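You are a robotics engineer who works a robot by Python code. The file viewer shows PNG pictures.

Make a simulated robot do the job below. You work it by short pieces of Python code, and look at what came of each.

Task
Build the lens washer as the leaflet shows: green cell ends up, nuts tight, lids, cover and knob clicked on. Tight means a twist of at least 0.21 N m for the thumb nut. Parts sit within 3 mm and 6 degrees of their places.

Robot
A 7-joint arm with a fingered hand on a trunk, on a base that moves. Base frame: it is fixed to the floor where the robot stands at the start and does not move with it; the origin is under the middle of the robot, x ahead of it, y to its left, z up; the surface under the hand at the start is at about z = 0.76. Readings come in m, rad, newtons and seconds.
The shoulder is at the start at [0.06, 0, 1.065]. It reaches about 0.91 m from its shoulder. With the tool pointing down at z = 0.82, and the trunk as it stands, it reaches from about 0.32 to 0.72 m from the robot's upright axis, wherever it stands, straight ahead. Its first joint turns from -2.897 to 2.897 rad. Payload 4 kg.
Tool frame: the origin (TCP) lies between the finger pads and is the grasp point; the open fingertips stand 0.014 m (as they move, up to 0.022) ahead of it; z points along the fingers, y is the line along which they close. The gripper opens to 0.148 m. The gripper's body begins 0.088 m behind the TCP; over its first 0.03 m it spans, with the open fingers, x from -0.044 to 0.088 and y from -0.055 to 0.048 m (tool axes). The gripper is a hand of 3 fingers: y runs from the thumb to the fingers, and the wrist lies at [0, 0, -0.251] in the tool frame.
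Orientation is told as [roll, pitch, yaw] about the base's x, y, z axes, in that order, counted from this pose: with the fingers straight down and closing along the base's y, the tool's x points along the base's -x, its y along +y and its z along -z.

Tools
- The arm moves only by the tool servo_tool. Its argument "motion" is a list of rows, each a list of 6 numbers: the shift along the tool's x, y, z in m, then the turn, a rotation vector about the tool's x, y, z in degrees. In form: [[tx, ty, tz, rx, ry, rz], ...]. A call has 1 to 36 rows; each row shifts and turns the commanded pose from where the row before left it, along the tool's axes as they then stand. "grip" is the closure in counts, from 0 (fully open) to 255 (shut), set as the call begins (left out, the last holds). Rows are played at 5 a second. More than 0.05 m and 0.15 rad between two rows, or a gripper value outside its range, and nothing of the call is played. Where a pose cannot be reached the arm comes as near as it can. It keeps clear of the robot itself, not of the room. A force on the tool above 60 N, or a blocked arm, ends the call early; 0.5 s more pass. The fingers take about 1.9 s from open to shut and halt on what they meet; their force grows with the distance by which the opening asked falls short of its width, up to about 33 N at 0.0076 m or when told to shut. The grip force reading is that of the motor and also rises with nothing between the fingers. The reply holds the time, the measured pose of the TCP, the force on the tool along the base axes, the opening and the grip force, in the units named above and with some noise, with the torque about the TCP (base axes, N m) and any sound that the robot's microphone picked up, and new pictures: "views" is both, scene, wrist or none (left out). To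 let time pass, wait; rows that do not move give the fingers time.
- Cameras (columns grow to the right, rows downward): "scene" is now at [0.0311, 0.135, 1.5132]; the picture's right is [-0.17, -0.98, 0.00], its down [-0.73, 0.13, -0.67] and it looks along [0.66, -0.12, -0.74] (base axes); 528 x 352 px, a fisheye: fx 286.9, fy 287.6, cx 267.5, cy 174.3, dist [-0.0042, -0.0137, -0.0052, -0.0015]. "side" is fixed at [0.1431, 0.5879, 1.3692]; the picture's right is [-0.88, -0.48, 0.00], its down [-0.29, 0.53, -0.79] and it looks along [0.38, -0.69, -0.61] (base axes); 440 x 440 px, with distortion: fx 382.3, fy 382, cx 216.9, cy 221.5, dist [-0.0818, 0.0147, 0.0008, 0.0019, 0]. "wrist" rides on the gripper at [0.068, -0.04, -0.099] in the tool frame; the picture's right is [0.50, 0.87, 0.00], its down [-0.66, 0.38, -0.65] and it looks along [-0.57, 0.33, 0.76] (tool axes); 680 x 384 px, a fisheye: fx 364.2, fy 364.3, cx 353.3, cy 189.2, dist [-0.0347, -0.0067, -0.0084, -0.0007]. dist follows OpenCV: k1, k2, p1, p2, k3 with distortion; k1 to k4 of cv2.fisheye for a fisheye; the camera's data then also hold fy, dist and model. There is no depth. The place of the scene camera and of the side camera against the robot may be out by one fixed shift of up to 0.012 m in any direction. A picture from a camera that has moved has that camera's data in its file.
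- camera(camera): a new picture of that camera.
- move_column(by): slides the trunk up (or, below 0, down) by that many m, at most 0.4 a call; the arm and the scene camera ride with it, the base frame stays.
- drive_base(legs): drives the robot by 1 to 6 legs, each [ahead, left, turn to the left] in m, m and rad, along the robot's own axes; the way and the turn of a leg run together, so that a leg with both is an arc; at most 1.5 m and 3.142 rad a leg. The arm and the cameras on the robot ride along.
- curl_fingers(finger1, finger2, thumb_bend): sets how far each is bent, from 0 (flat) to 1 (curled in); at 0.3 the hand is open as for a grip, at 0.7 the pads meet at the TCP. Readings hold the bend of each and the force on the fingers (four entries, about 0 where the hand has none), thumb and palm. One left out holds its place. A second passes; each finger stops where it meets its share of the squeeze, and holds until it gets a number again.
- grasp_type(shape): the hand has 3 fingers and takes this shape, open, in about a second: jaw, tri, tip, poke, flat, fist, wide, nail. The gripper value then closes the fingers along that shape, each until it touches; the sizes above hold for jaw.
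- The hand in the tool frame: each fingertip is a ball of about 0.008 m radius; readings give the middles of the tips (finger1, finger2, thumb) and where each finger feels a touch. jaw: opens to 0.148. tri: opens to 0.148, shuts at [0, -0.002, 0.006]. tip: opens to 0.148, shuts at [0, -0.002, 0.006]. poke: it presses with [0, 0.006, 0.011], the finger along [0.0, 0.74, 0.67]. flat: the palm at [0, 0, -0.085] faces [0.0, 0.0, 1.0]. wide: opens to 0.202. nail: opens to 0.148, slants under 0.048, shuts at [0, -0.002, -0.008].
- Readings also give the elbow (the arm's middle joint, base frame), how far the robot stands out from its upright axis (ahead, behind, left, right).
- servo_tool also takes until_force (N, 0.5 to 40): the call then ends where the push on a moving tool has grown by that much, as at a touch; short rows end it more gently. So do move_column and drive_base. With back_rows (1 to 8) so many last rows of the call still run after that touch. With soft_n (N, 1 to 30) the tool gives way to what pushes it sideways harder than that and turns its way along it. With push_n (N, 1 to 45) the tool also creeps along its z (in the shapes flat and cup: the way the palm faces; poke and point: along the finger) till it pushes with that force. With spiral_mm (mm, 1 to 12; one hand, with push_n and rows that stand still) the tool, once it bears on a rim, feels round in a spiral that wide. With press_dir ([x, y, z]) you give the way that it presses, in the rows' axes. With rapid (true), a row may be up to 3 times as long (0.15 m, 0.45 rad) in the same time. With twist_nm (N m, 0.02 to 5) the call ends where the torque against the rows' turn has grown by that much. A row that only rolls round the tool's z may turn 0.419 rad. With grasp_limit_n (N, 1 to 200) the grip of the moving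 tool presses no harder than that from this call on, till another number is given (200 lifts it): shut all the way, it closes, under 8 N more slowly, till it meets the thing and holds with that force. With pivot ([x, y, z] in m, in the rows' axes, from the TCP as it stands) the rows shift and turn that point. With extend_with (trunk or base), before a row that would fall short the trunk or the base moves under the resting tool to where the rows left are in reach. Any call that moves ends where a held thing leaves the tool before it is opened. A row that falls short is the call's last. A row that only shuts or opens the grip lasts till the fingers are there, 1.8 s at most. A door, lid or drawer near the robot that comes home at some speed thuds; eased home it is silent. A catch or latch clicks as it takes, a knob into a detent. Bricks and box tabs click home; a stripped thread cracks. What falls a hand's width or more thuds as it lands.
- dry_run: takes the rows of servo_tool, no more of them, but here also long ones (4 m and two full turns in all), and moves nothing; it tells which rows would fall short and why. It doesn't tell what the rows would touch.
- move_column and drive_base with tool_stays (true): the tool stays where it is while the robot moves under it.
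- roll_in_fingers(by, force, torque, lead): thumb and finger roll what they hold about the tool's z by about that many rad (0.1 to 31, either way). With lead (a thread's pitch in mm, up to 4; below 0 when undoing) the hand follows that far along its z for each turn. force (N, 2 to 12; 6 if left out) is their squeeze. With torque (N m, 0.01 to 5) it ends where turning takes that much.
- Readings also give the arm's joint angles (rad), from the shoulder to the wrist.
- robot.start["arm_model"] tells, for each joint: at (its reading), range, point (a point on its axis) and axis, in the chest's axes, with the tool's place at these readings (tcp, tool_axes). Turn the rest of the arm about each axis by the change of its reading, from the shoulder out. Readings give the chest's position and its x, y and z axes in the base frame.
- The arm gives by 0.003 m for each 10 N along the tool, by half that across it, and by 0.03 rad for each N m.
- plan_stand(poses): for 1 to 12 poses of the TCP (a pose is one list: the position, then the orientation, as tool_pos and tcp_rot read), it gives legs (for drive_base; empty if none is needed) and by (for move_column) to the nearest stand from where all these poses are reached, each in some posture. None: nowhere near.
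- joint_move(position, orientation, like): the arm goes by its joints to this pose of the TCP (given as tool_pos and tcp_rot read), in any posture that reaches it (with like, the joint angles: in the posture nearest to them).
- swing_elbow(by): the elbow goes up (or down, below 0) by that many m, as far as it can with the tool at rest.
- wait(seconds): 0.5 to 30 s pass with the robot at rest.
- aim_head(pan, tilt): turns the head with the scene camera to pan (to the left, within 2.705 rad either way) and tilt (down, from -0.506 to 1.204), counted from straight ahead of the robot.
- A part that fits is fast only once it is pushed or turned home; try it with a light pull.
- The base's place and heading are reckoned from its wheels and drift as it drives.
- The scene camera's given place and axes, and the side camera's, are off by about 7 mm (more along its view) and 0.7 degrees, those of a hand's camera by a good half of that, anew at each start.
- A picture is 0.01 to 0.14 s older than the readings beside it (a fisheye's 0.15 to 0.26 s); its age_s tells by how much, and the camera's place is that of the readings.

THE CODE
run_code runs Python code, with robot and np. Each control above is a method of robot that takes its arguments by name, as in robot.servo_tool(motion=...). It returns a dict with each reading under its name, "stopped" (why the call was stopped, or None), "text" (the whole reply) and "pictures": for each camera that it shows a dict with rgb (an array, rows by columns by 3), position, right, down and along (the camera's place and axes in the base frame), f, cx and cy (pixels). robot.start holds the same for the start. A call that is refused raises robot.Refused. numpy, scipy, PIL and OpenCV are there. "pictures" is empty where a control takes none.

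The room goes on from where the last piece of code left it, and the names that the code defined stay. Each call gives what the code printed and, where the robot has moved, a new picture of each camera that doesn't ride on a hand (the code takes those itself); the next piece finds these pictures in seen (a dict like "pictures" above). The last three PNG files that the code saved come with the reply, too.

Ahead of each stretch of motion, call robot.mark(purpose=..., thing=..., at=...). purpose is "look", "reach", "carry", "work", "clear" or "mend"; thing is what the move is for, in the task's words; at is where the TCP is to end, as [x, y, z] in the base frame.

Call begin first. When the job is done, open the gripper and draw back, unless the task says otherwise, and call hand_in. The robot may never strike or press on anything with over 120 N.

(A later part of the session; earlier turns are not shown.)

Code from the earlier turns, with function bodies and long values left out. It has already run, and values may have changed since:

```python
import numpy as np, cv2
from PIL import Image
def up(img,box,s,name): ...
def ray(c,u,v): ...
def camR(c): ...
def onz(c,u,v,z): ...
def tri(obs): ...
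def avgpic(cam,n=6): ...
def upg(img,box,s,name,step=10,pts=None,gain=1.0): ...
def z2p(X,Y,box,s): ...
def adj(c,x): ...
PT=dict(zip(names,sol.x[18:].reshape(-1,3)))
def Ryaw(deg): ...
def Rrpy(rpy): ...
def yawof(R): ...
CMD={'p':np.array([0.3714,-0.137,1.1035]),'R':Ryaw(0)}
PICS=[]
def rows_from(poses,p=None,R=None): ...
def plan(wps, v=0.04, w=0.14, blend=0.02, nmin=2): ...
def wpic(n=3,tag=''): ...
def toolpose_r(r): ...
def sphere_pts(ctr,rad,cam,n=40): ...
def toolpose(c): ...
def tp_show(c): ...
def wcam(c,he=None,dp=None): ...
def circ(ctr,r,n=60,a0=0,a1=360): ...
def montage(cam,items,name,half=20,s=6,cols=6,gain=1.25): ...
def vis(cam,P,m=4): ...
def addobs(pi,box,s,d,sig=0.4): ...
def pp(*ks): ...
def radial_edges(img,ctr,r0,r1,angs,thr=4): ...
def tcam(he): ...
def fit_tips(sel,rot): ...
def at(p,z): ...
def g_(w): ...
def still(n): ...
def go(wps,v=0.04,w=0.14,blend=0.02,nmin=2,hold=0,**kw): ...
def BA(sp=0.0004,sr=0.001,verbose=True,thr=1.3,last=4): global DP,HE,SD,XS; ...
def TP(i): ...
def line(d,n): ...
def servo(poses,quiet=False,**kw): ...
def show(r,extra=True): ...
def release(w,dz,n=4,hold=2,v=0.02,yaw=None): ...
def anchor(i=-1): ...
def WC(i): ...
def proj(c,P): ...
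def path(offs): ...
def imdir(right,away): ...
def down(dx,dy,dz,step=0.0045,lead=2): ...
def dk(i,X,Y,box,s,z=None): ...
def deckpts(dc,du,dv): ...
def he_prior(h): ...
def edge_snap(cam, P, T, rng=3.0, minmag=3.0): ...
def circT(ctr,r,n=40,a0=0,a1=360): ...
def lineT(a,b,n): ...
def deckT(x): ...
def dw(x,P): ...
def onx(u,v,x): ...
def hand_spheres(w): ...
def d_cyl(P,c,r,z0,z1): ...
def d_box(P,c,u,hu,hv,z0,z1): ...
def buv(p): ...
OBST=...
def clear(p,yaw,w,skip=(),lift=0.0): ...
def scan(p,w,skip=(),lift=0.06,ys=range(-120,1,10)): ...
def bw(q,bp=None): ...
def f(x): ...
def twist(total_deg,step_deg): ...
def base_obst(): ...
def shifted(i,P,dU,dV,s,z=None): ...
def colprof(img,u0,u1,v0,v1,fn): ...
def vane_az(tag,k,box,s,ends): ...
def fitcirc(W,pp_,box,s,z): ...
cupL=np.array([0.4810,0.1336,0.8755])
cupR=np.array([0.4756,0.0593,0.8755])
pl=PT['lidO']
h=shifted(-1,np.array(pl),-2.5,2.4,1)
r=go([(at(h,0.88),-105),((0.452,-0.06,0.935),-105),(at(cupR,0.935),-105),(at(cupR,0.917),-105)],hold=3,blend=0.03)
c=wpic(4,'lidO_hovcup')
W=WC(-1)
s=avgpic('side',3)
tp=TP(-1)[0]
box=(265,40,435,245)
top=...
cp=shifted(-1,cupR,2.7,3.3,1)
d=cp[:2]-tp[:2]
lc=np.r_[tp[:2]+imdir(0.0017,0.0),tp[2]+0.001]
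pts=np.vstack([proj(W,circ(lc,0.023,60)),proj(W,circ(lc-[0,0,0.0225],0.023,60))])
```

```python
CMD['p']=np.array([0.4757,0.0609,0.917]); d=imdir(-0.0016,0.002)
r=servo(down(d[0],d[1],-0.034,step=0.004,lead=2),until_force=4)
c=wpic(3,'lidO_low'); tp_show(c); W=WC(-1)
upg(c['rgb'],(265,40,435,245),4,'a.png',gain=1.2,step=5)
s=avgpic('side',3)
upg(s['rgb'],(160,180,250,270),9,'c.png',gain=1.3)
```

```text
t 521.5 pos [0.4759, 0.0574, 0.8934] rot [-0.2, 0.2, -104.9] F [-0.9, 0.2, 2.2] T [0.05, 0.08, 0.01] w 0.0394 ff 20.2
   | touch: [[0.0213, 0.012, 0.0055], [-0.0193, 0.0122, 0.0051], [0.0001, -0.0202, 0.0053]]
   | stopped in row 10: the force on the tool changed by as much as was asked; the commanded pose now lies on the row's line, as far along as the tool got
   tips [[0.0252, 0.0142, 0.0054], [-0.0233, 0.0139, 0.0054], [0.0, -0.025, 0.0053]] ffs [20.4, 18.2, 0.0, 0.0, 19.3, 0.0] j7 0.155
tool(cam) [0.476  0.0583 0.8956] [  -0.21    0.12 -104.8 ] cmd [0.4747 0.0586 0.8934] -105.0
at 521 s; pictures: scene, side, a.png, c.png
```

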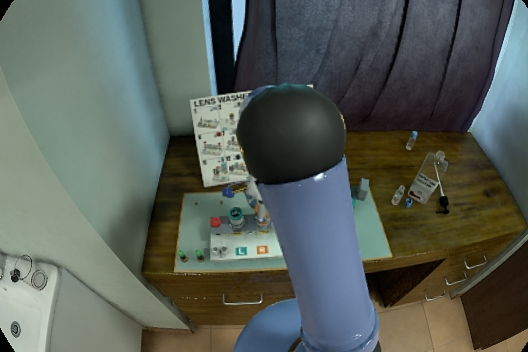

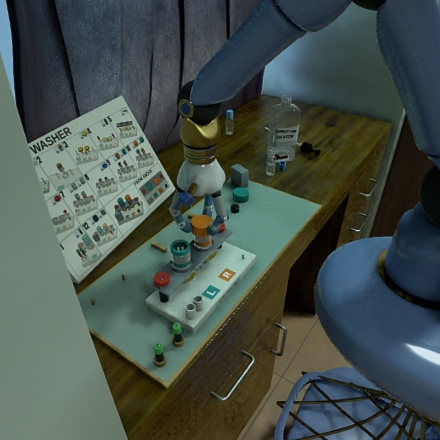

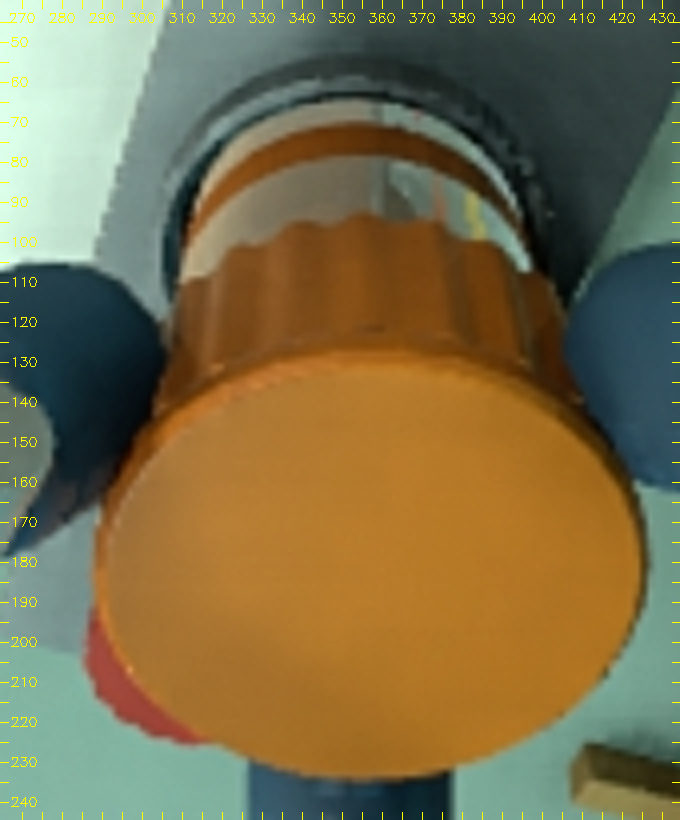

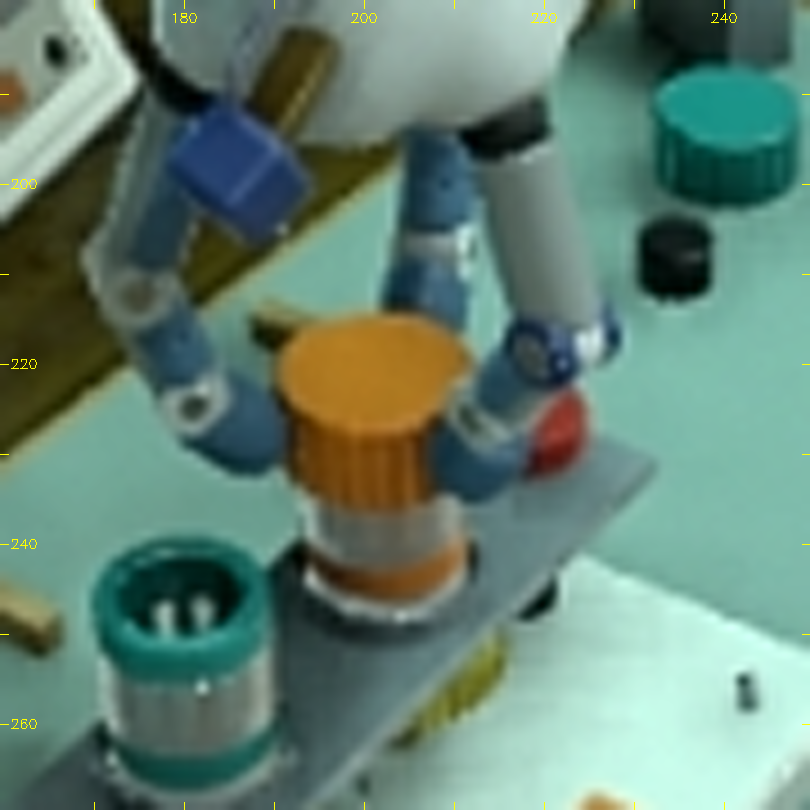

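```python
def ft(n=8):
    F=[];T=[];P=[]
    for k in range(n):
        q=robot.wait(seconds=0.5); F.append(q['force']); T.append(q['torque']); P.append(q['tool_pos'])
    return np.mean(F,0),np.mean(T,0),np.mean(P,0)
print(r.keys())
q=robot.camera(camera='wrist'); print(q.keys()); print(q['text'][:600])
```

```text
dict_keys(['stopped', 'text', 'clock', 'tool_pos', 'tcp_rot', 'force', 'torque', 'gripper_width', 'finger_force', 'shape', 'bend', 'finger forces', 'fingertips', 'touch', 'joint angles', 'elbow', "joints allow a turn about the tool's z of", 'trunk travel left (down, up)', 'robot x, y, heading', 'stands out', 'chest position', 'chest axes', 'head pan, tilt', 'stopped in row 10', 'pictures'])
dict_keys(['stopped', 'text', 'taken', 'pictures'])
taken
at 521 s; pictures: none, as the robot has not moved
```

```python
F,T,P=ft(4); print(F,T,P)
tp=TP(-1)[0]
lc=np.r_[tp[:2]+imdir(0.0021,0.0006),tp[2]+0.003]
for zc in (0.0,):
    pts=np.vstack([proj(W,circ(at(lc,0.8415),0.019,60)),proj(W,circ(at(lc,0.855),0.019,60)),proj(W,circ(lc-[0,0,0.0225],0.023,60))])
upg(c['rgb'],(295,45,415,140),8,'a.png',gain=1.5,pts=pts,step=5)
# same overlay for the basket picture, where basket and cup were concentric
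j=[k for k,p in enumerate(PICS) if p['tag']=='baskO_low'][0]; W2=WC(j); t2=TP(j)[0]
pts=np.vstack([proj(W2,circ(at(t2,0.8415),0.019,60)),proj(W2,circ(at(t2,0.855),0.019,60)),proj(W2,circ(at(t2,0.8755),0.019,60))])
upg(PICS[j]['rgb'],(290,55,410,150),8,'b.png',gain=1.5,pts=pts,step=5)
```

```text
[-1.1    0.1    1.225] [0.005  0.0425 0.0025] [0.476075 0.0574   0.893525]
at 524 s; pictures: scene, side, a.png, b.png
```

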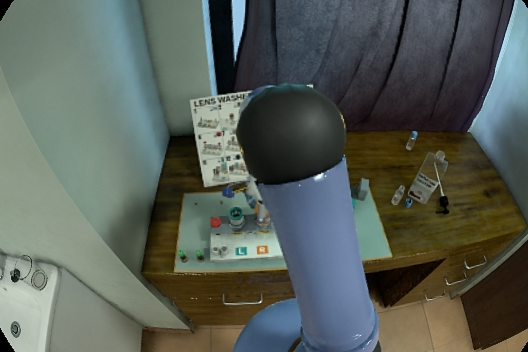

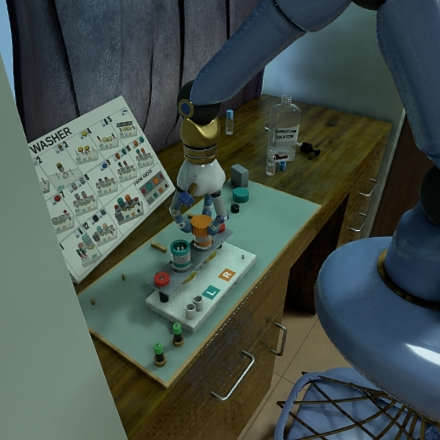

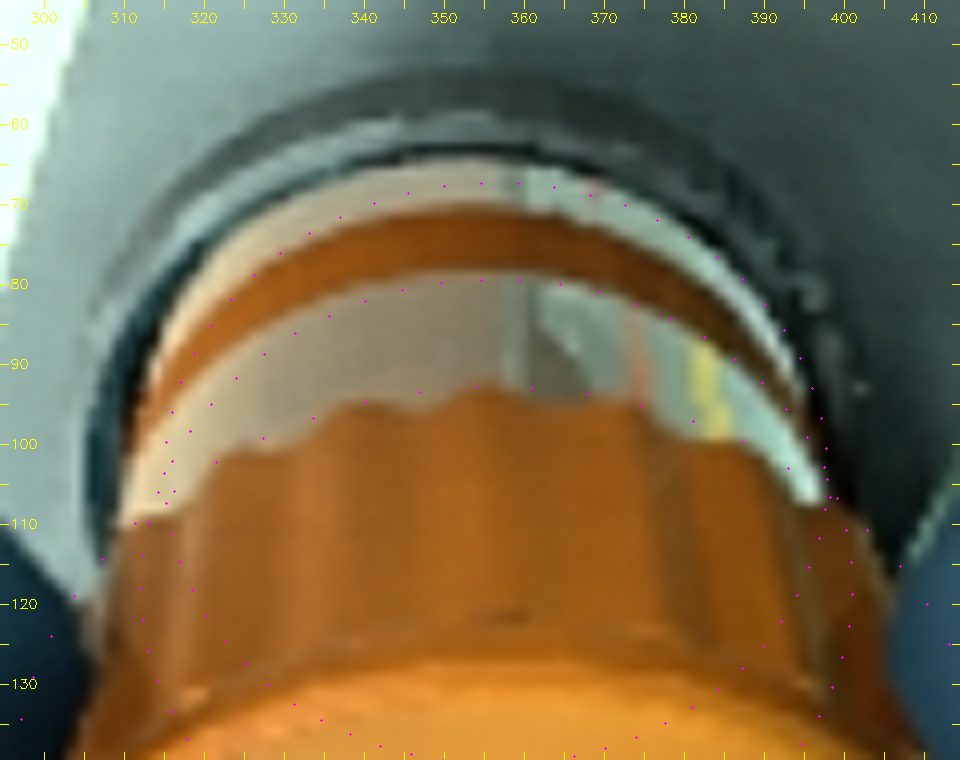

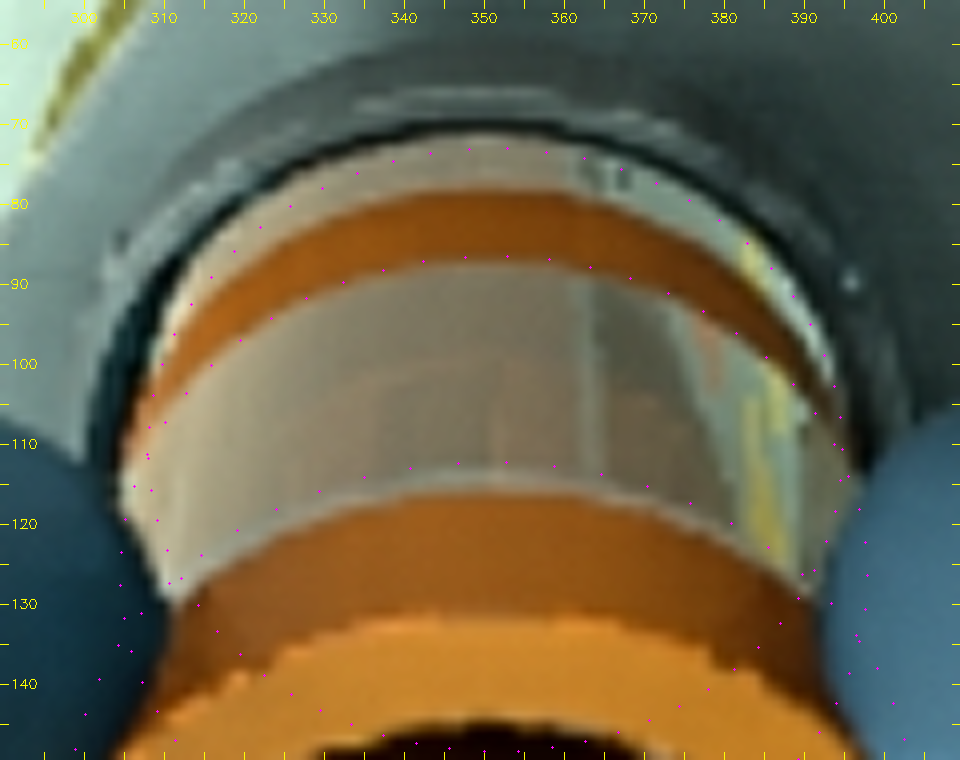

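```python
robot.mark(purpose="work",thing="press the orange lid on",at=[0.475,0.058,0.885])
d=imdir(-0.0011,-0.0009)
r=servo(down(d[0],d[1],-0.012,step=0.002,lead=1),until_force=7)
c=wpic(3,'lidO_low2'); tp_show(c); W=WC(-1)
upg(c['rgb'],(265,40,435,245),4,'a.png',gain=1.2,step=5)
s=avgpic('side',3)
upg(s['rgb'],(160,180,250,270),9,'c.png',gain=1.3)
```

```text
t 525.6 pos [0.475, 0.0569, 0.8868] rot [0.0, 0.2, -104.9] F [0.1, 0.5, 2.4] T [0.01, 0.0, -0.01] w 0.0408 ff 19.8
   | touch: [[0.0206, 0.0123, 0.006], [-0.019, 0.0131, 0.0046], [0.0005, -0.0209, 0.0055]]
   | stopped in row 7: the force on the tool changed by as much as was asked; the commanded pose now lies on the row's line, as far along as the tool got
   tips [[0.0246, 0.0142, 0.0052], [-0.0233, 0.0139, 0.0054], [0.0, -0.0259, 0.0054]] ffs [21.0, 18.6, 0.0, 0.0, 17.7, 0.1] j7 0.15
tool(cam) [0.4743 0.059  0.8862] [-6.0000e-02  2.3000e-01 -1.0472e+02] cmd [0.4734 0.0591 0.8868] -105.0
at 526 s; pictures: scene, side, a.png, c.png
```

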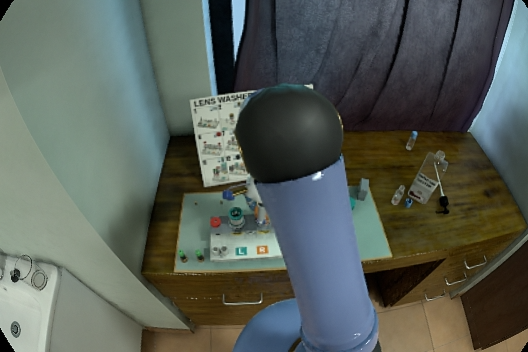

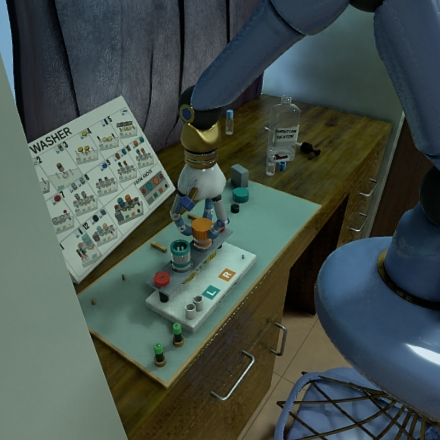

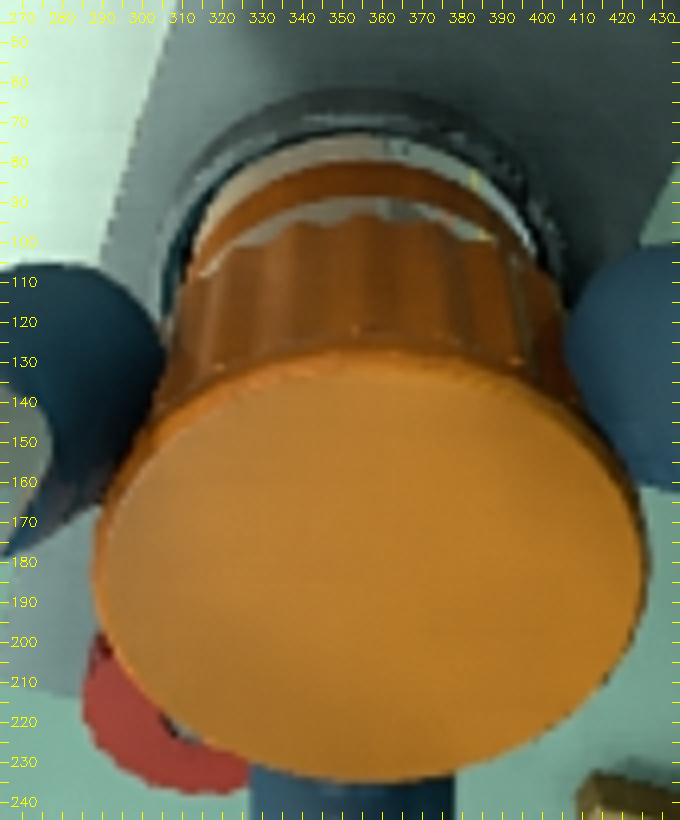

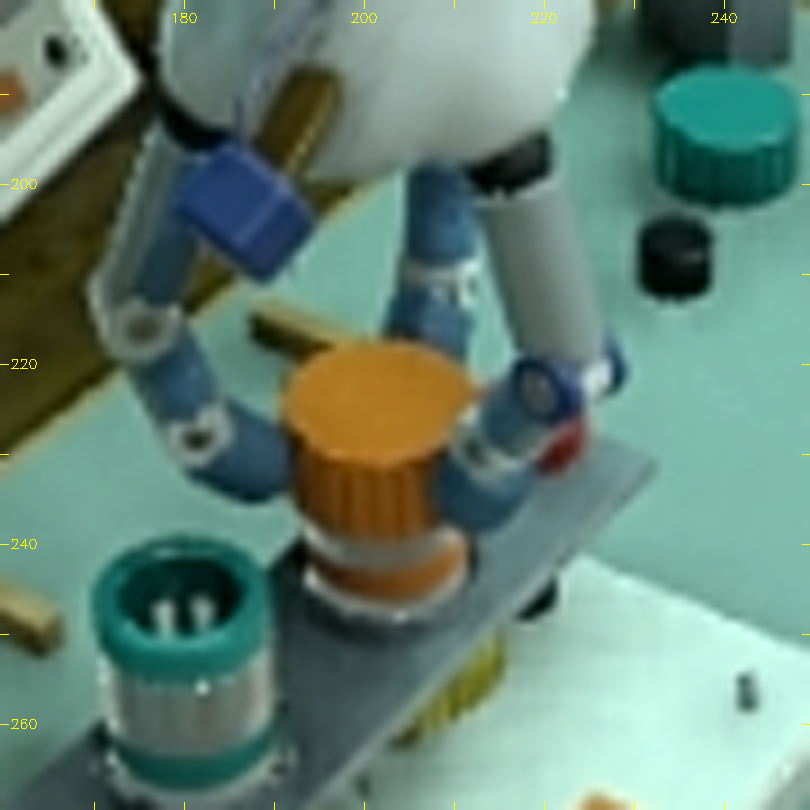

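```python
r=servo(down(0,0,-0.009,step=0.0015,lead=0),until_force=20)
c=wpic(3,'lidO_press'); tp_show(c); W=WC(-1)
upg(c['rgb'],(265,40,435,245),4,'a.png',gain=1.2,step=5)
s=avgpic('side',3)
upg(s['rgb'],(160,180,250,270),9,'c.png',gain=1.3)
```

```text
t 527.2 pos [0.4753, 0.0562, 0.8837] rot [0.1, 0.4, -104.7] F [0.9, 1.1, 16.7] T [0.06, 0.0, -0.01] w 0.0417 ff 20.2
   | touch: [[0.0206, 0.0124, 0.0054], [-0.0194, 0.012, 0.0048], [0.0003, -0.0205, 0.0049]]
   | heard: snap
   tips [[0.0246, 0.0142, 0.0052], [-0.0233, 0.0139, 0.0054], [0.0, -0.0259, 0.0054]] ffs [22.4, 18.9, 0.0, 0.0, 20.0, 0.0] j7 0.143
tool(cam) [0.4747 0.0584 0.8844] [ 8.0000e-02  3.9000e-01 -1.0478e+02] cmd [0.4734 0.0591 0.8778] -105.0
at 527 s; pictures: scene, side, a.png, c.png
```

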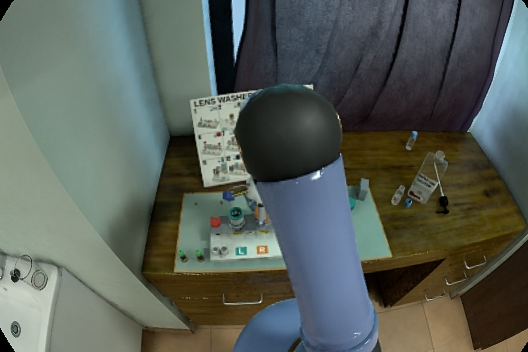

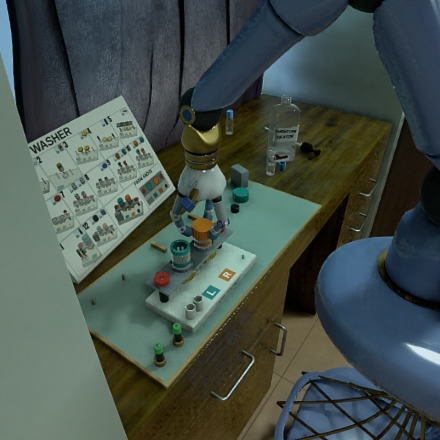

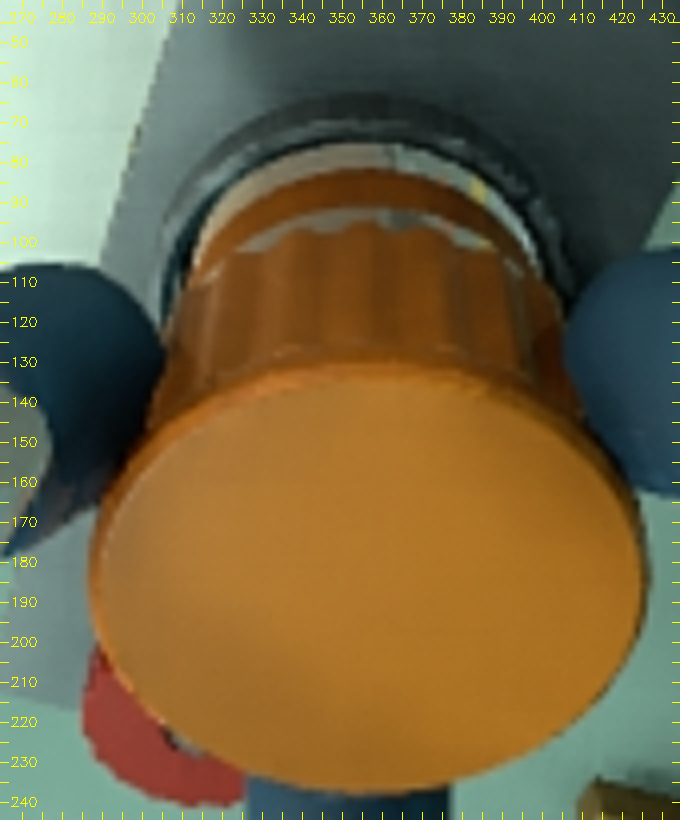

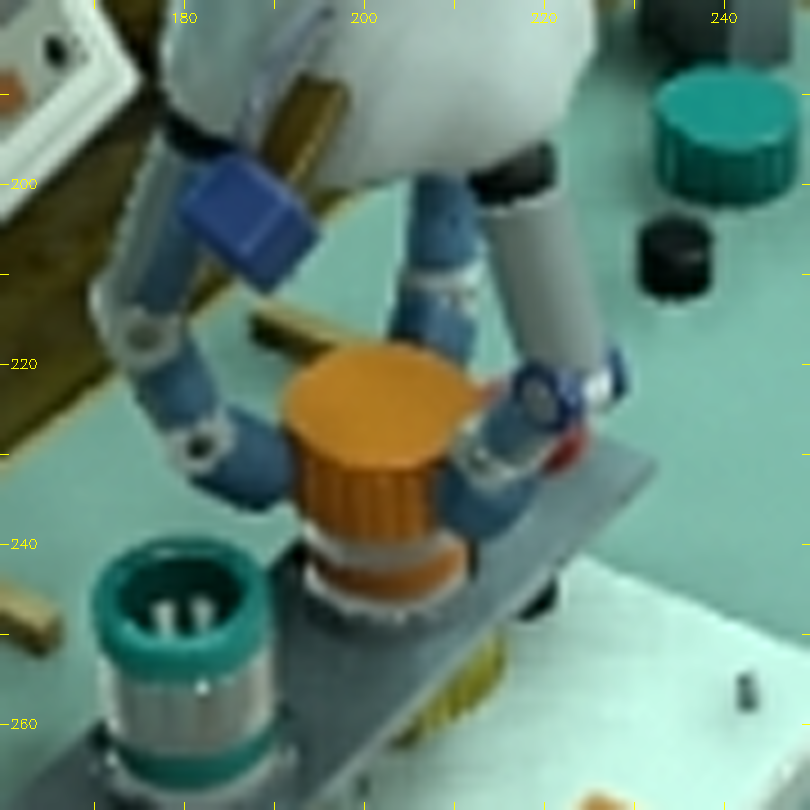

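```python
robot.mark(purpose="clear",thing="orange lid",at=[0.475,0.058,0.925])
r=servo(path([(0,0,0.0035),(0,0,0.0062)]))
r=servo(path([(0,0,z) for z in (0,0,0.001,0.006,0.018,0.032,0.04,0.04,0.04)]),grip=g_(0.060))
c=wpic(4,'lidO_in'); tp_show(c); W=WC(-1)
pts=np.vstack([proj(W,circ(at(cupR,0.8885),0.023,60)),proj(W,circ(at(cupR,0.866),0.023,30))])
upg(c['rgb'],(280,30,425,185),6,'a.png',gain=1.2,step=5,pts=pts)
s=avgpic('side',3)
upg(s['rgb'],(160,180,250,270),9,'b.png',gain=1.3)
OBST['lidO2']=('c',at(cupR,0),0.0235,0.8655,0.8885)
for w in (0.060,0.056):
    scan(at(PT['lidT'],0.7895),w,skip=('lidT',),ys=range(-140,1,5)); print()
scan(at(cupL,0.884),0.060,skip=('cupT',))
```

```text
t 527.8 pos [0.4757, 0.0578, 0.8843] rot [-0.1, 0.3, -104.8] F [0.3, -1.3, 4.5] T [-0.01, 0.01, 0.0] w 0.0417 ff 19.9
   | touch: [[0.0208, 0.0123, 0.0048], [-0.0196, 0.0115, 0.0047], [-0.0005, -0.0203, 0.0045]]
   tips [[0.0246, 0.0142, 0.0052], [-0.0233, 0.0139, 0.0054], [0.0, -0.0259, 0.0054]] ffs [21.3, 18.7, 0.0, 0.1, 18.4, 0.0] j7 0.147
t 531.0 pos [0.4759, 0.0583, 0.9239] rot [-0.1, 0.2, -104.8] F [-0.4, 0.5, 0.8] T [0.01, 0.01, -0.02] w 0.059 ff 0.1
   | mean force: [-0.33, -0.02, -0.16]
   tips [[0.0328, 0.019, 0.0059], [-0.0329, 0.0188, 0.0054], [0.0, -0.0378, 0.0058]] ffs [0.0, 0.0, 0.0, 0.1, 0.0, 0.0] j7 0.19
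tool(cam) [0.475  0.058  0.9238] [   0.      0.24 -104.82] cmd [0.4734 0.0591 0.924 ] -105.0
-140: 9.9 knob; -135: 13.0 knob; -130: 10.4 cover; -125: 6.2 cover; -120: 2.4 cover; -115: -1.8 cover; -110: -5.5 cover; -105: -8.4 cover; -100: -11.8 cover; -95: -12.6 cover; -90: -10.5 cover; -85: -6.7 cover; -80: -3.0 cover; -75: 1.3 cover; -70: 5.8 cover; -65: 4.5 knob; -60: 2.5 knob; -55: 1.1 knob; -50: 0.3 knob; -45: 0.3 knob; -40: 1.1 knob; -35: 2.6 knob; -30: 4.6 knob; -25: 7.1 knob; -20: 9.9 knob; -15: 13.0 knob; -10: 10.4 cover; -5: 6.2 cover; 0: 2.4 cover

-140: 10.9 knob; -135: 13.7 knob; -130: 10.3 cover; -125: 6.1 cover; -120: 2.6 cover; -115: -1.3 cover; -110: -5.1 cover; -105: -7.9 cover; -100: -10.9 cover; -95: -13.0 cover; -90: -9.8 cover; -85: -6.5 cover; -80: -2.7 cover; -75: 1.5 cover; -70: 5.7 cover; -65: 5.9 knob; -60: 4.1 knob; -55: 2.8 knob; -50: 2.2 knob; -45: 2.2 knob; -40: 2.9 knob; -35: 4.2 knob; -30: 6.0 knob; -25: 8.3 knob; -20: 10.9 knob; -15: 13.7 knob; -10: 10.3 cover; -5: 6.1 cover; 0: 2.6 cover

-120: -1.0 lidO2; -110: 1.4 lidO2; -100: 6.1 lidO2; -90: 12.2 lidO2; -80: 19.1 lidO2; -70: 19.4 nutL2; -60: 19.4 nutL2; -50: 20.1 nutL2; -40: 13.3 lidO2; -30: 7.0 lidO2; -20: 2.1 lidO2; -10: -0.8 lidO2; 0: -1.0 lidO2
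at 531 s; pictures: scene, side, a.png, b.png
```

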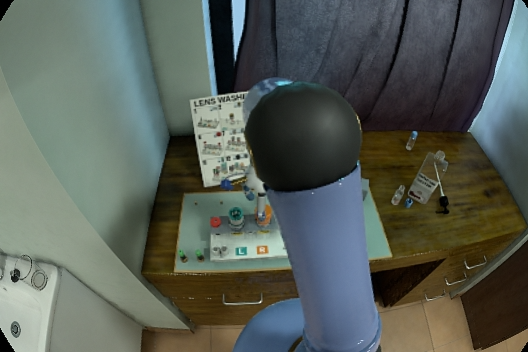

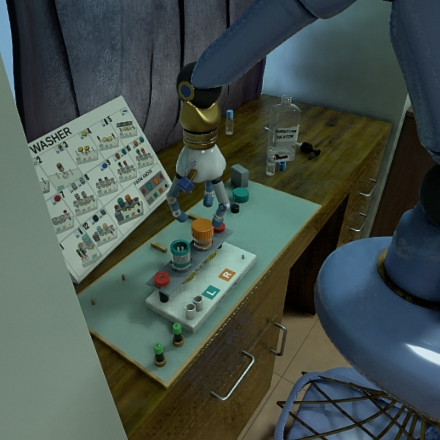

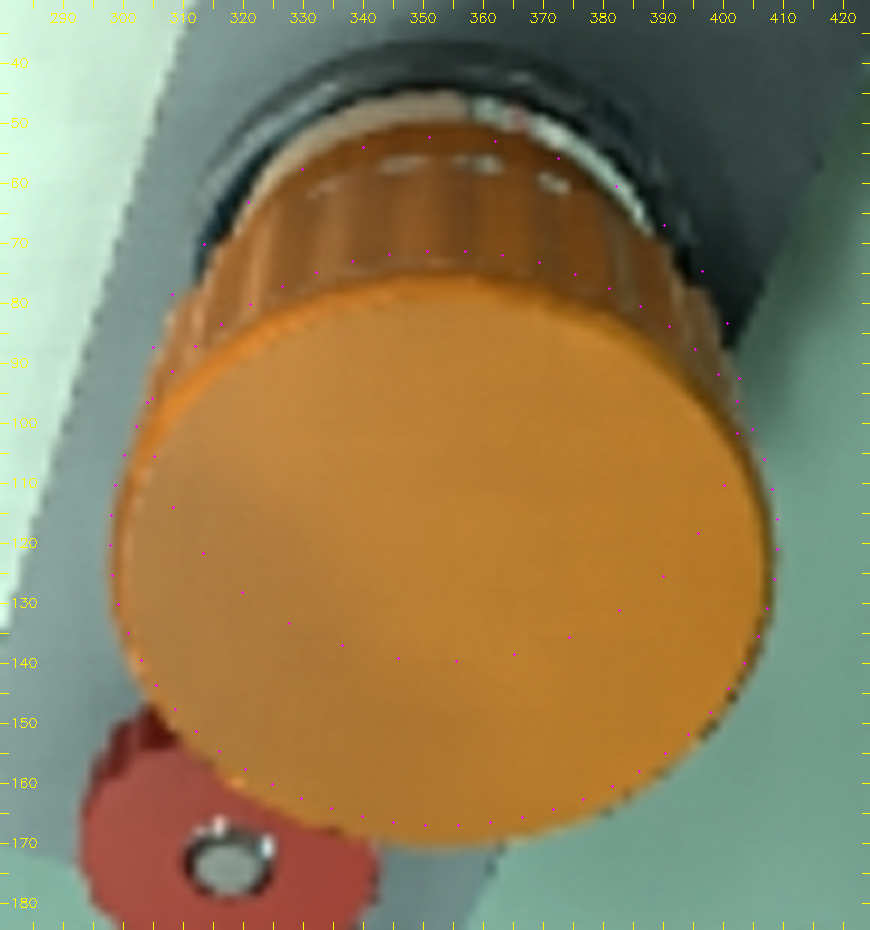

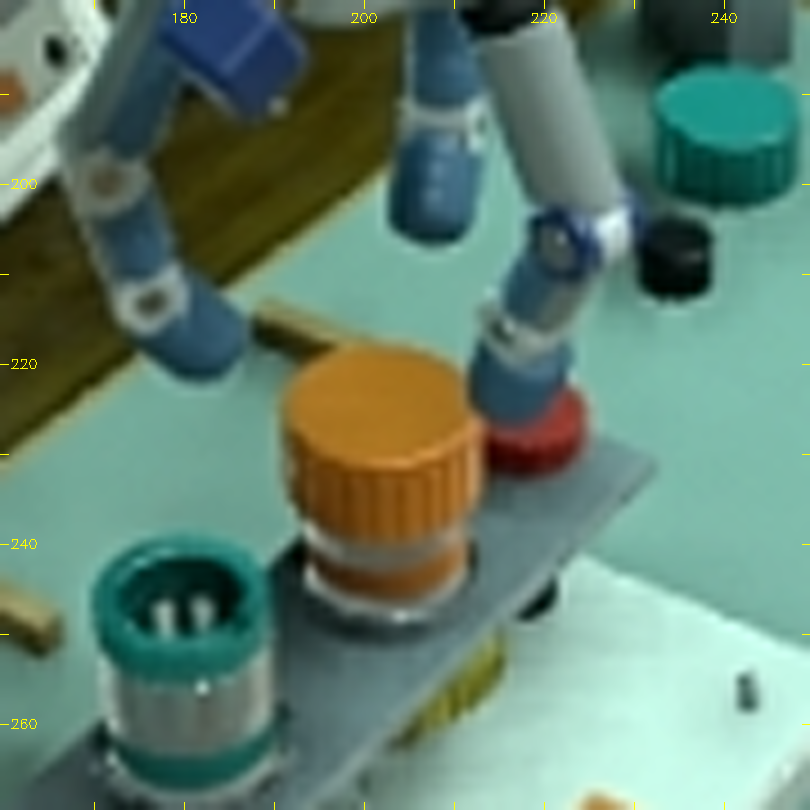

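```python
CMD['p']=np.array([0.4755,0.0582,0.9238])
pl=PT['lidT']
robot.mark(purpose="reach",thing="teal lid",at=[float(pl[0]),float(pl[1]),0.7892])
r=go([((0.505,-0.10,0.925),-122),(at(pl,0.885),-134),(at(pl,0.825),-134)],hold=3,blend=0.04,grip=g_(0.062))
c=wpic(4,'lidT_hov'); tp_show(c); W=WC(-1)
pts=np.vstack([proj(W,circ(pl,0.023,60)),proj(W,circ(at(pl,0.768),0.023,30))])
upg(c['rgb'],(280,45,425,190),6,'a.png',gain=1.2,pts=pts,step=5)
Image.fromarray(c['rgb'].astype(np.uint8)).save('c.png')
```

```text
t 533.9 pos [0.5288, -0.23, 0.8259] rot [0.1, 0.0, -134.0] F [0.0, 0.1, -1.0] T [0.01, 0.0, 0.01] w 0.0598 ff 0.0
   | mean force: [-0.11, -0.07, -0.04]
   tips [[0.0339, 0.0194, 0.0066], [-0.0342, 0.0198, 0.0057], [-0.0005, -0.0391, 0.0057]] ffs [0.0, 0.0, 0.0, 0.0, 0.1, 0.1] j7 -0.038
tool(cam) [ 0.5279 -0.2293  0.8251] [ 1.2000e-01  7.0000e-02 -1.3383e+02] cmd [ 0.5279 -0.2286  0.825 ] -134.0
at 534 s; pictures: scene, side, a.png, c.png
```

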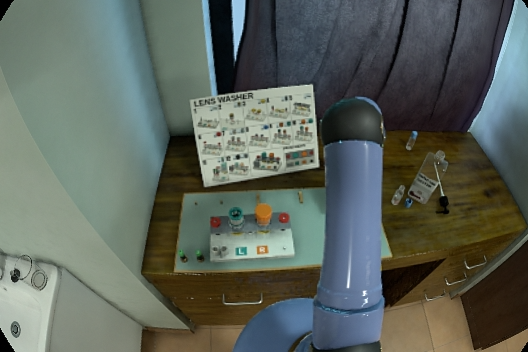

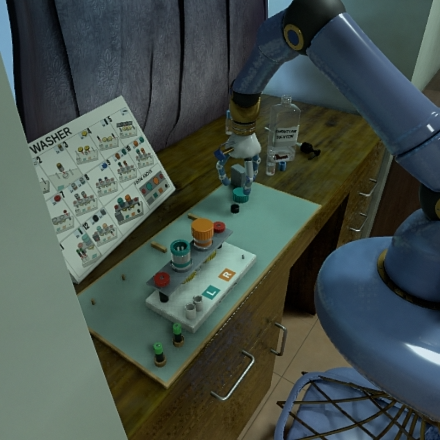

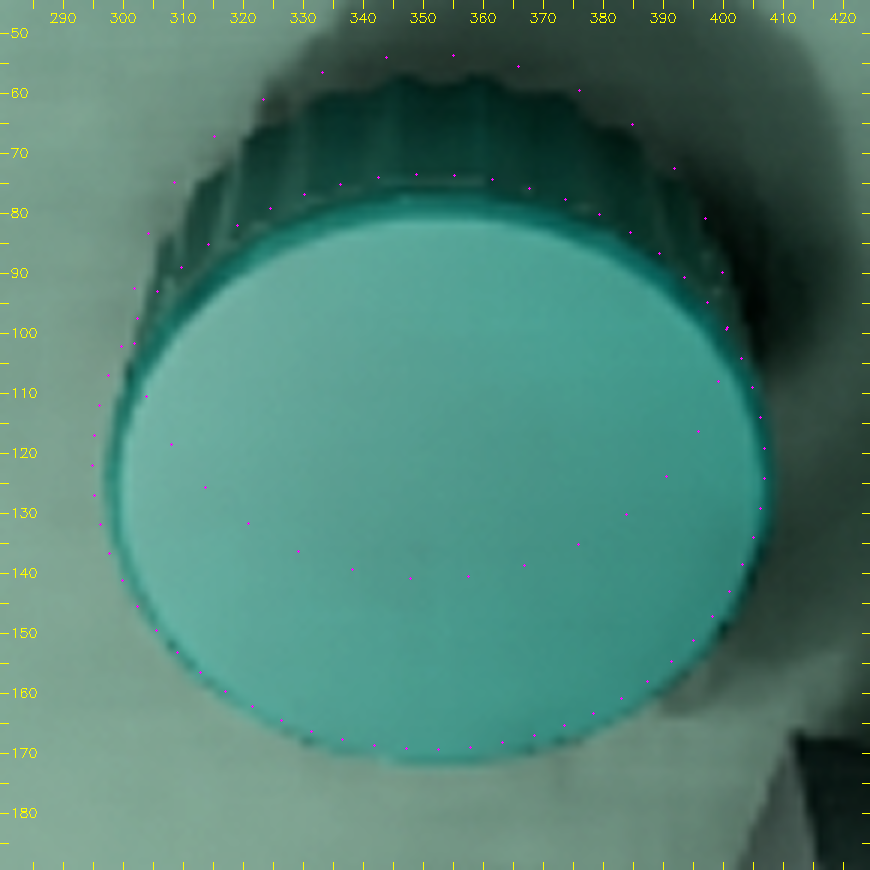

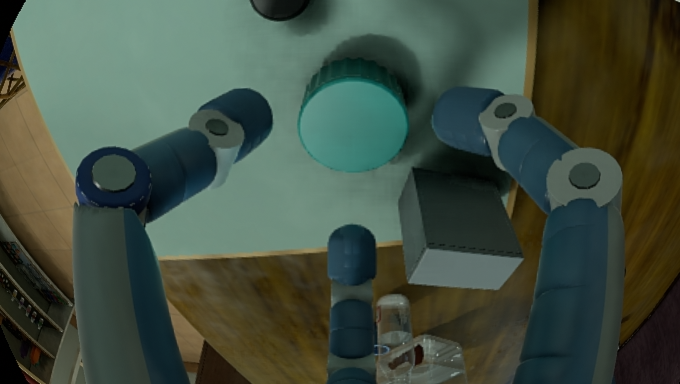

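```python
anchor(); h=shifted(-1,np.array(pl),2.0,2.4,1); print(h, clear(at(h,0.7892),-134,0.062,('lidT',),0.06))
r=go([(at(h,0.812),-134),(at(h,0.7892),-134)],v=0.012,until_force=4)
r=servo(still(3),grip=g_(0.028),grasp_limit_n=20)
c=wpic(2,'lidT_grip'); tp_show(c)
assert r['gripper_width']>0.034 and r['finger_force']>10
OBST.pop('lidT',None)
robot.mark(purpose="carry",thing="teal lid onto the teal cup",at=[float(cupL[0]),float(cupL[1]),0.887])
r=go([(at(h,0.885),-134),((0.515,-0.10,0.94),-116),(at(cupL,0.94),-78),(at(cupL,0.917),-78)],hold=3,blend=0.03)
c=wpic(4,'lidT_hovcup'); tp_show(c); W=WC(-1)
pts=np.vstack([proj(W,circ(at(cupL,0.8415),0.019,60)),proj(W,circ(at(cupL,0.855),0.019,60)),proj(W,circ(at(cupL,0.8755),0.019,60))])
upg(c['rgb'],(295,40,415,140),8,'a.png',gain=1.5,pts=pts,step=5)
upg(c['rgb'],(275,70,435,245),5,'b.png',gain=1.3,step=5)
s=avgpic('side',3)
upg(s['rgb'],(140,200,230,290),9,'c.png',gain=1.3)
```

```text
[ 0.52840942 -0.22992486  0.79111307] (np.float64(13.3), 'cover')
t 535.8 pos [0.5287, -0.2315, 0.788] rot [0.1, 0.1, -134.0] F [0.9, -0.9, 0.0] T [0.03, 0.03, -0.01] w 0.0598 ff 0.1
   tips [[0.0339, 0.0194, 0.0066], [-0.0342, 0.0198, 0.0057], [-0.0005, -0.0391, 0.0057]] ffs [0.0, 0.0, 0.0, 0.1, 0.0, 0.0] j7 -0.058
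t 537.2 pos [0.5287, -0.2314, 0.7881] rot [0.1, 0.1, -134.0] F [0.7, 0.5, -0.7] T [0.0, 0.04, -0.01] w 0.0394 ff 20.1
   | mean force: [0.06, -0.06, 0.42]
   | touch: [[0.0205, 0.0115, 0.0052], [-0.0193, 0.0107, 0.0061], [-0.0005, -0.0217, 0.0043]]
   tips [[0.0244, 0.0145, 0.0062], [-0.0232, 0.0137, 0.0053], [-0.0003, -0.0257, 0.0041]] ffs [19.0, 18.6, 0.1, 0.0, 19.5, 0.1] j7 -0.058
tool(cam) [ 0.5271 -0.2302  0.7898] [ 5.0000e-02  6.0000e-02 -1.3376e+02] cmd [ 0.5284 -0.2299  0.7892] -134.0
t 540.9 pos [0.479, 0.1347, 0.9166] rot [0.3, 0.1, -77.9] F [0.4, 0.3, -0.4] T [0.01, 0.04, -0.06] w 0.04 ff 20.3
   | mean force: [0.18, -0.35, -0.16]
   | touch: [[0.0214, 0.0106, 0.0052], [-0.0201, 0.0104, 0.0065], [0.0001, -0.0224, 0.0061]]
   tips [[0.0245, 0.0122, 0.0047], [-0.023, 0.0133, 0.0053], [0.0007, -0.0266, 0.0066]] ffs [17.4, 17.5, 0.1, 0.1, 20.5, 0.0] j7 -0.056
tool(cam) [0.478  0.1345 0.9174] [  0.13   0.1  -77.88] cmd [0.481  0.1336 0.917 ] -78.0
at 541 s; pictures: scene, side, a.png, b.png, c.png
```

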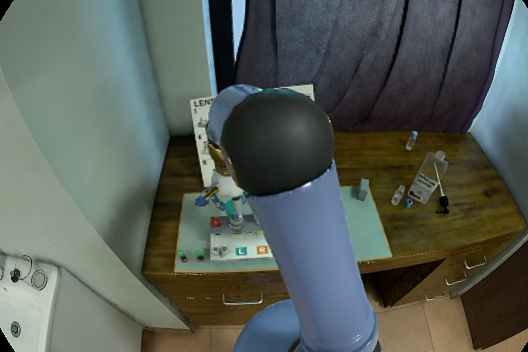

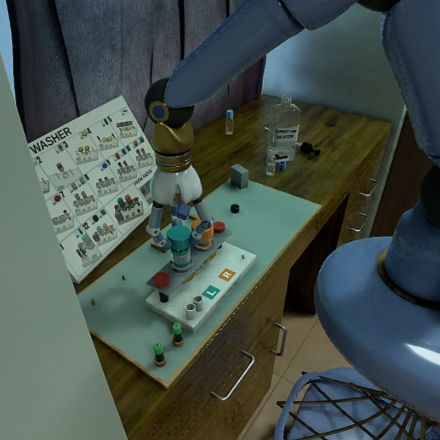

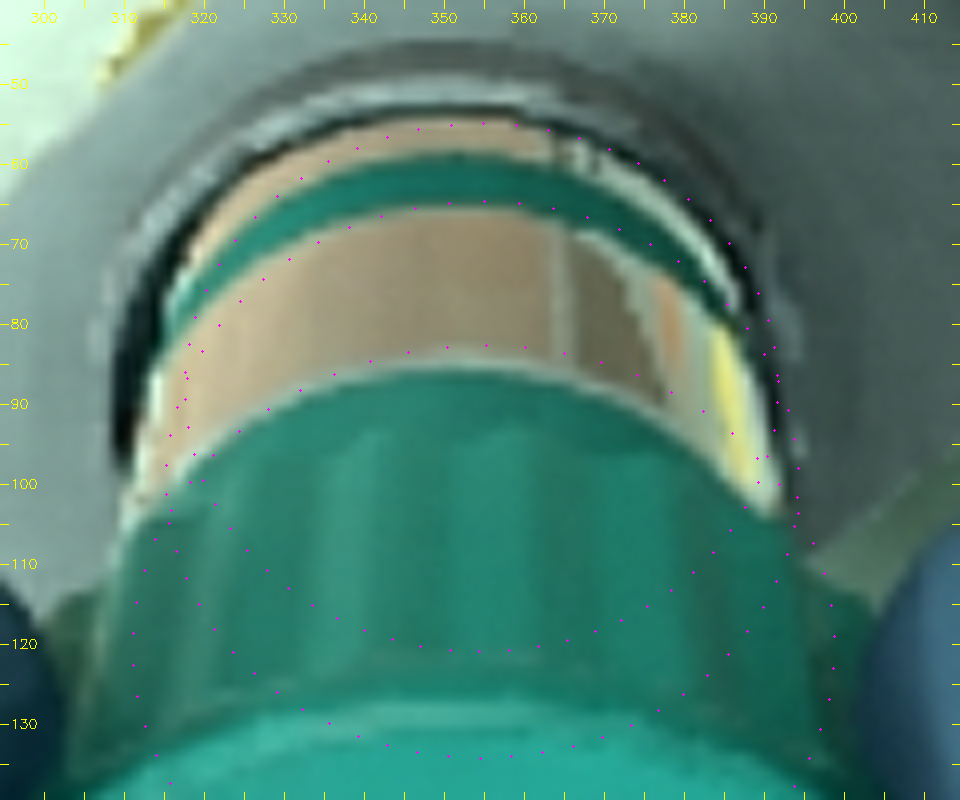

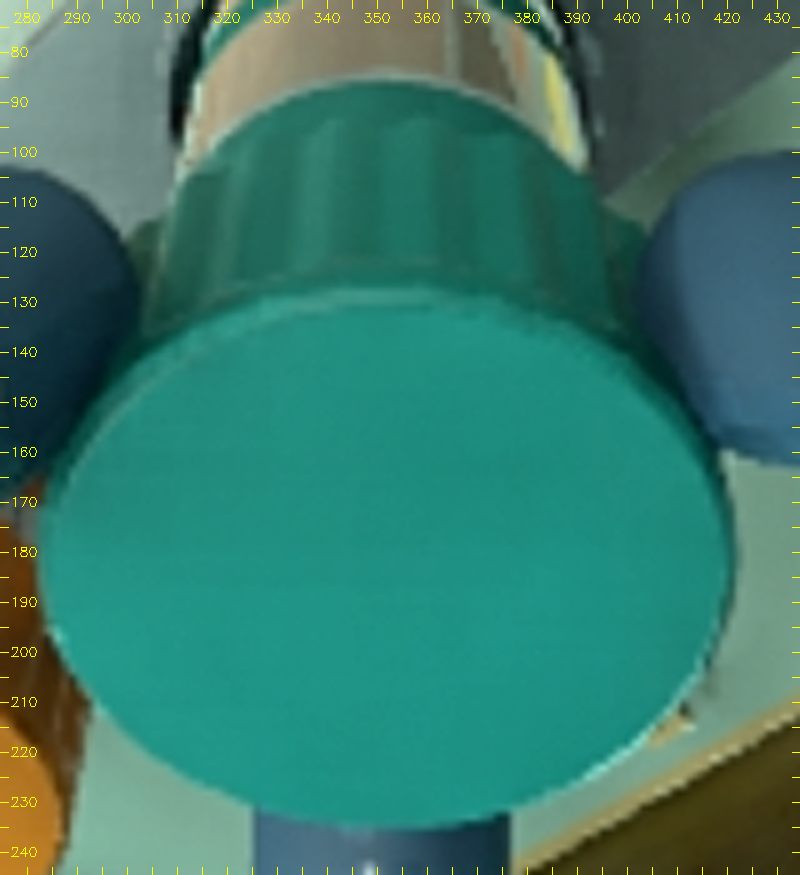

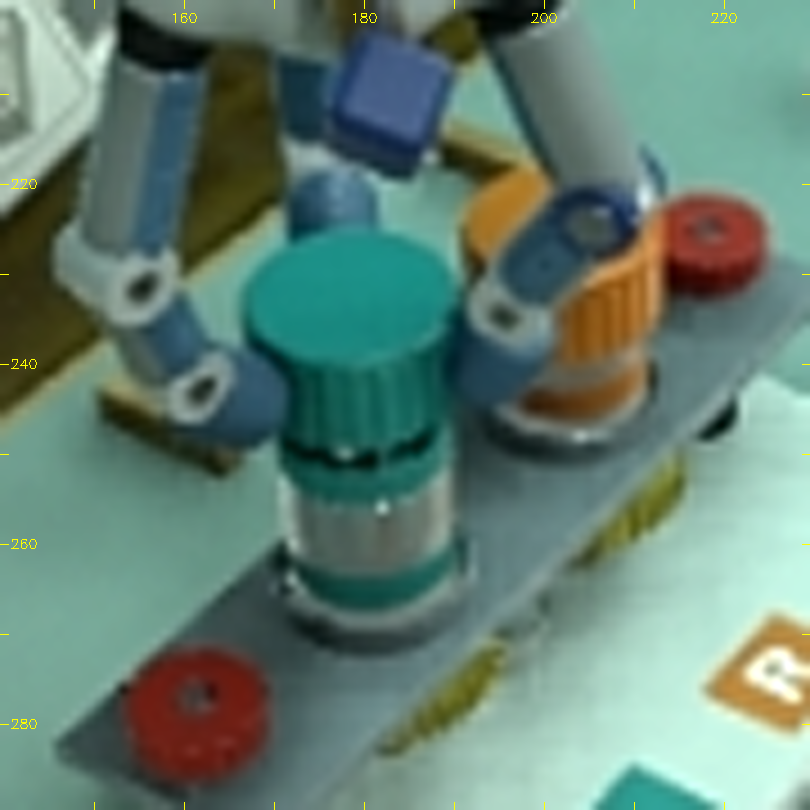

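```python
CMD['p']=np.array([0.4786,0.1346,0.917]); d=imdir(-0.0005,0.0013)
r=servo(down(d[0],d[1],-0.034,step=0.004,lead=2),until_force=4)
c=wpic(3,'lidT_low'); tp_show(c); W=WC(-1)
upg(c['rgb'],(265,40,435,245),4,'a.png',gain=1.2,step=5)
s=avgpic('side',3)
upg(s['rgb'],(140,200,230,290),9,'c.png',gain=1.3)
```

```text
t 543.9 pos [0.4814, 0.1327, 0.8858] rot [0.2, 0.2, -77.9] F [-0.2, 0.4, 2.2] T [0.01, 0.02, -0.01] w 0.0407 ff 19.7
   | touch: [[0.0194, 0.0109, 0.0053], [-0.02, 0.0088, 0.0048], [-0.0003, -0.0228, 0.0062]]
   | stopped in row 11: the force on the tool changed by as much as was asked; the commanded pose now lies on the row's line, as far along as the tool got
   tips [[0.0245, 0.0122, 0.0047], [-0.0234, 0.0133, 0.0048], [0.0002, -0.0285, 0.0064]] ffs [18.0, 18.6, 0.0, 0.0, 21.5, 0.1] j7 -0.079
tool(cam) [0.4808 0.1341 0.8864] [  0.27   0.15 -77.88] cmd [0.4791 0.1333 0.8858] -78.0
at 544 s; pictures: scene, side, a.png, c.png
```

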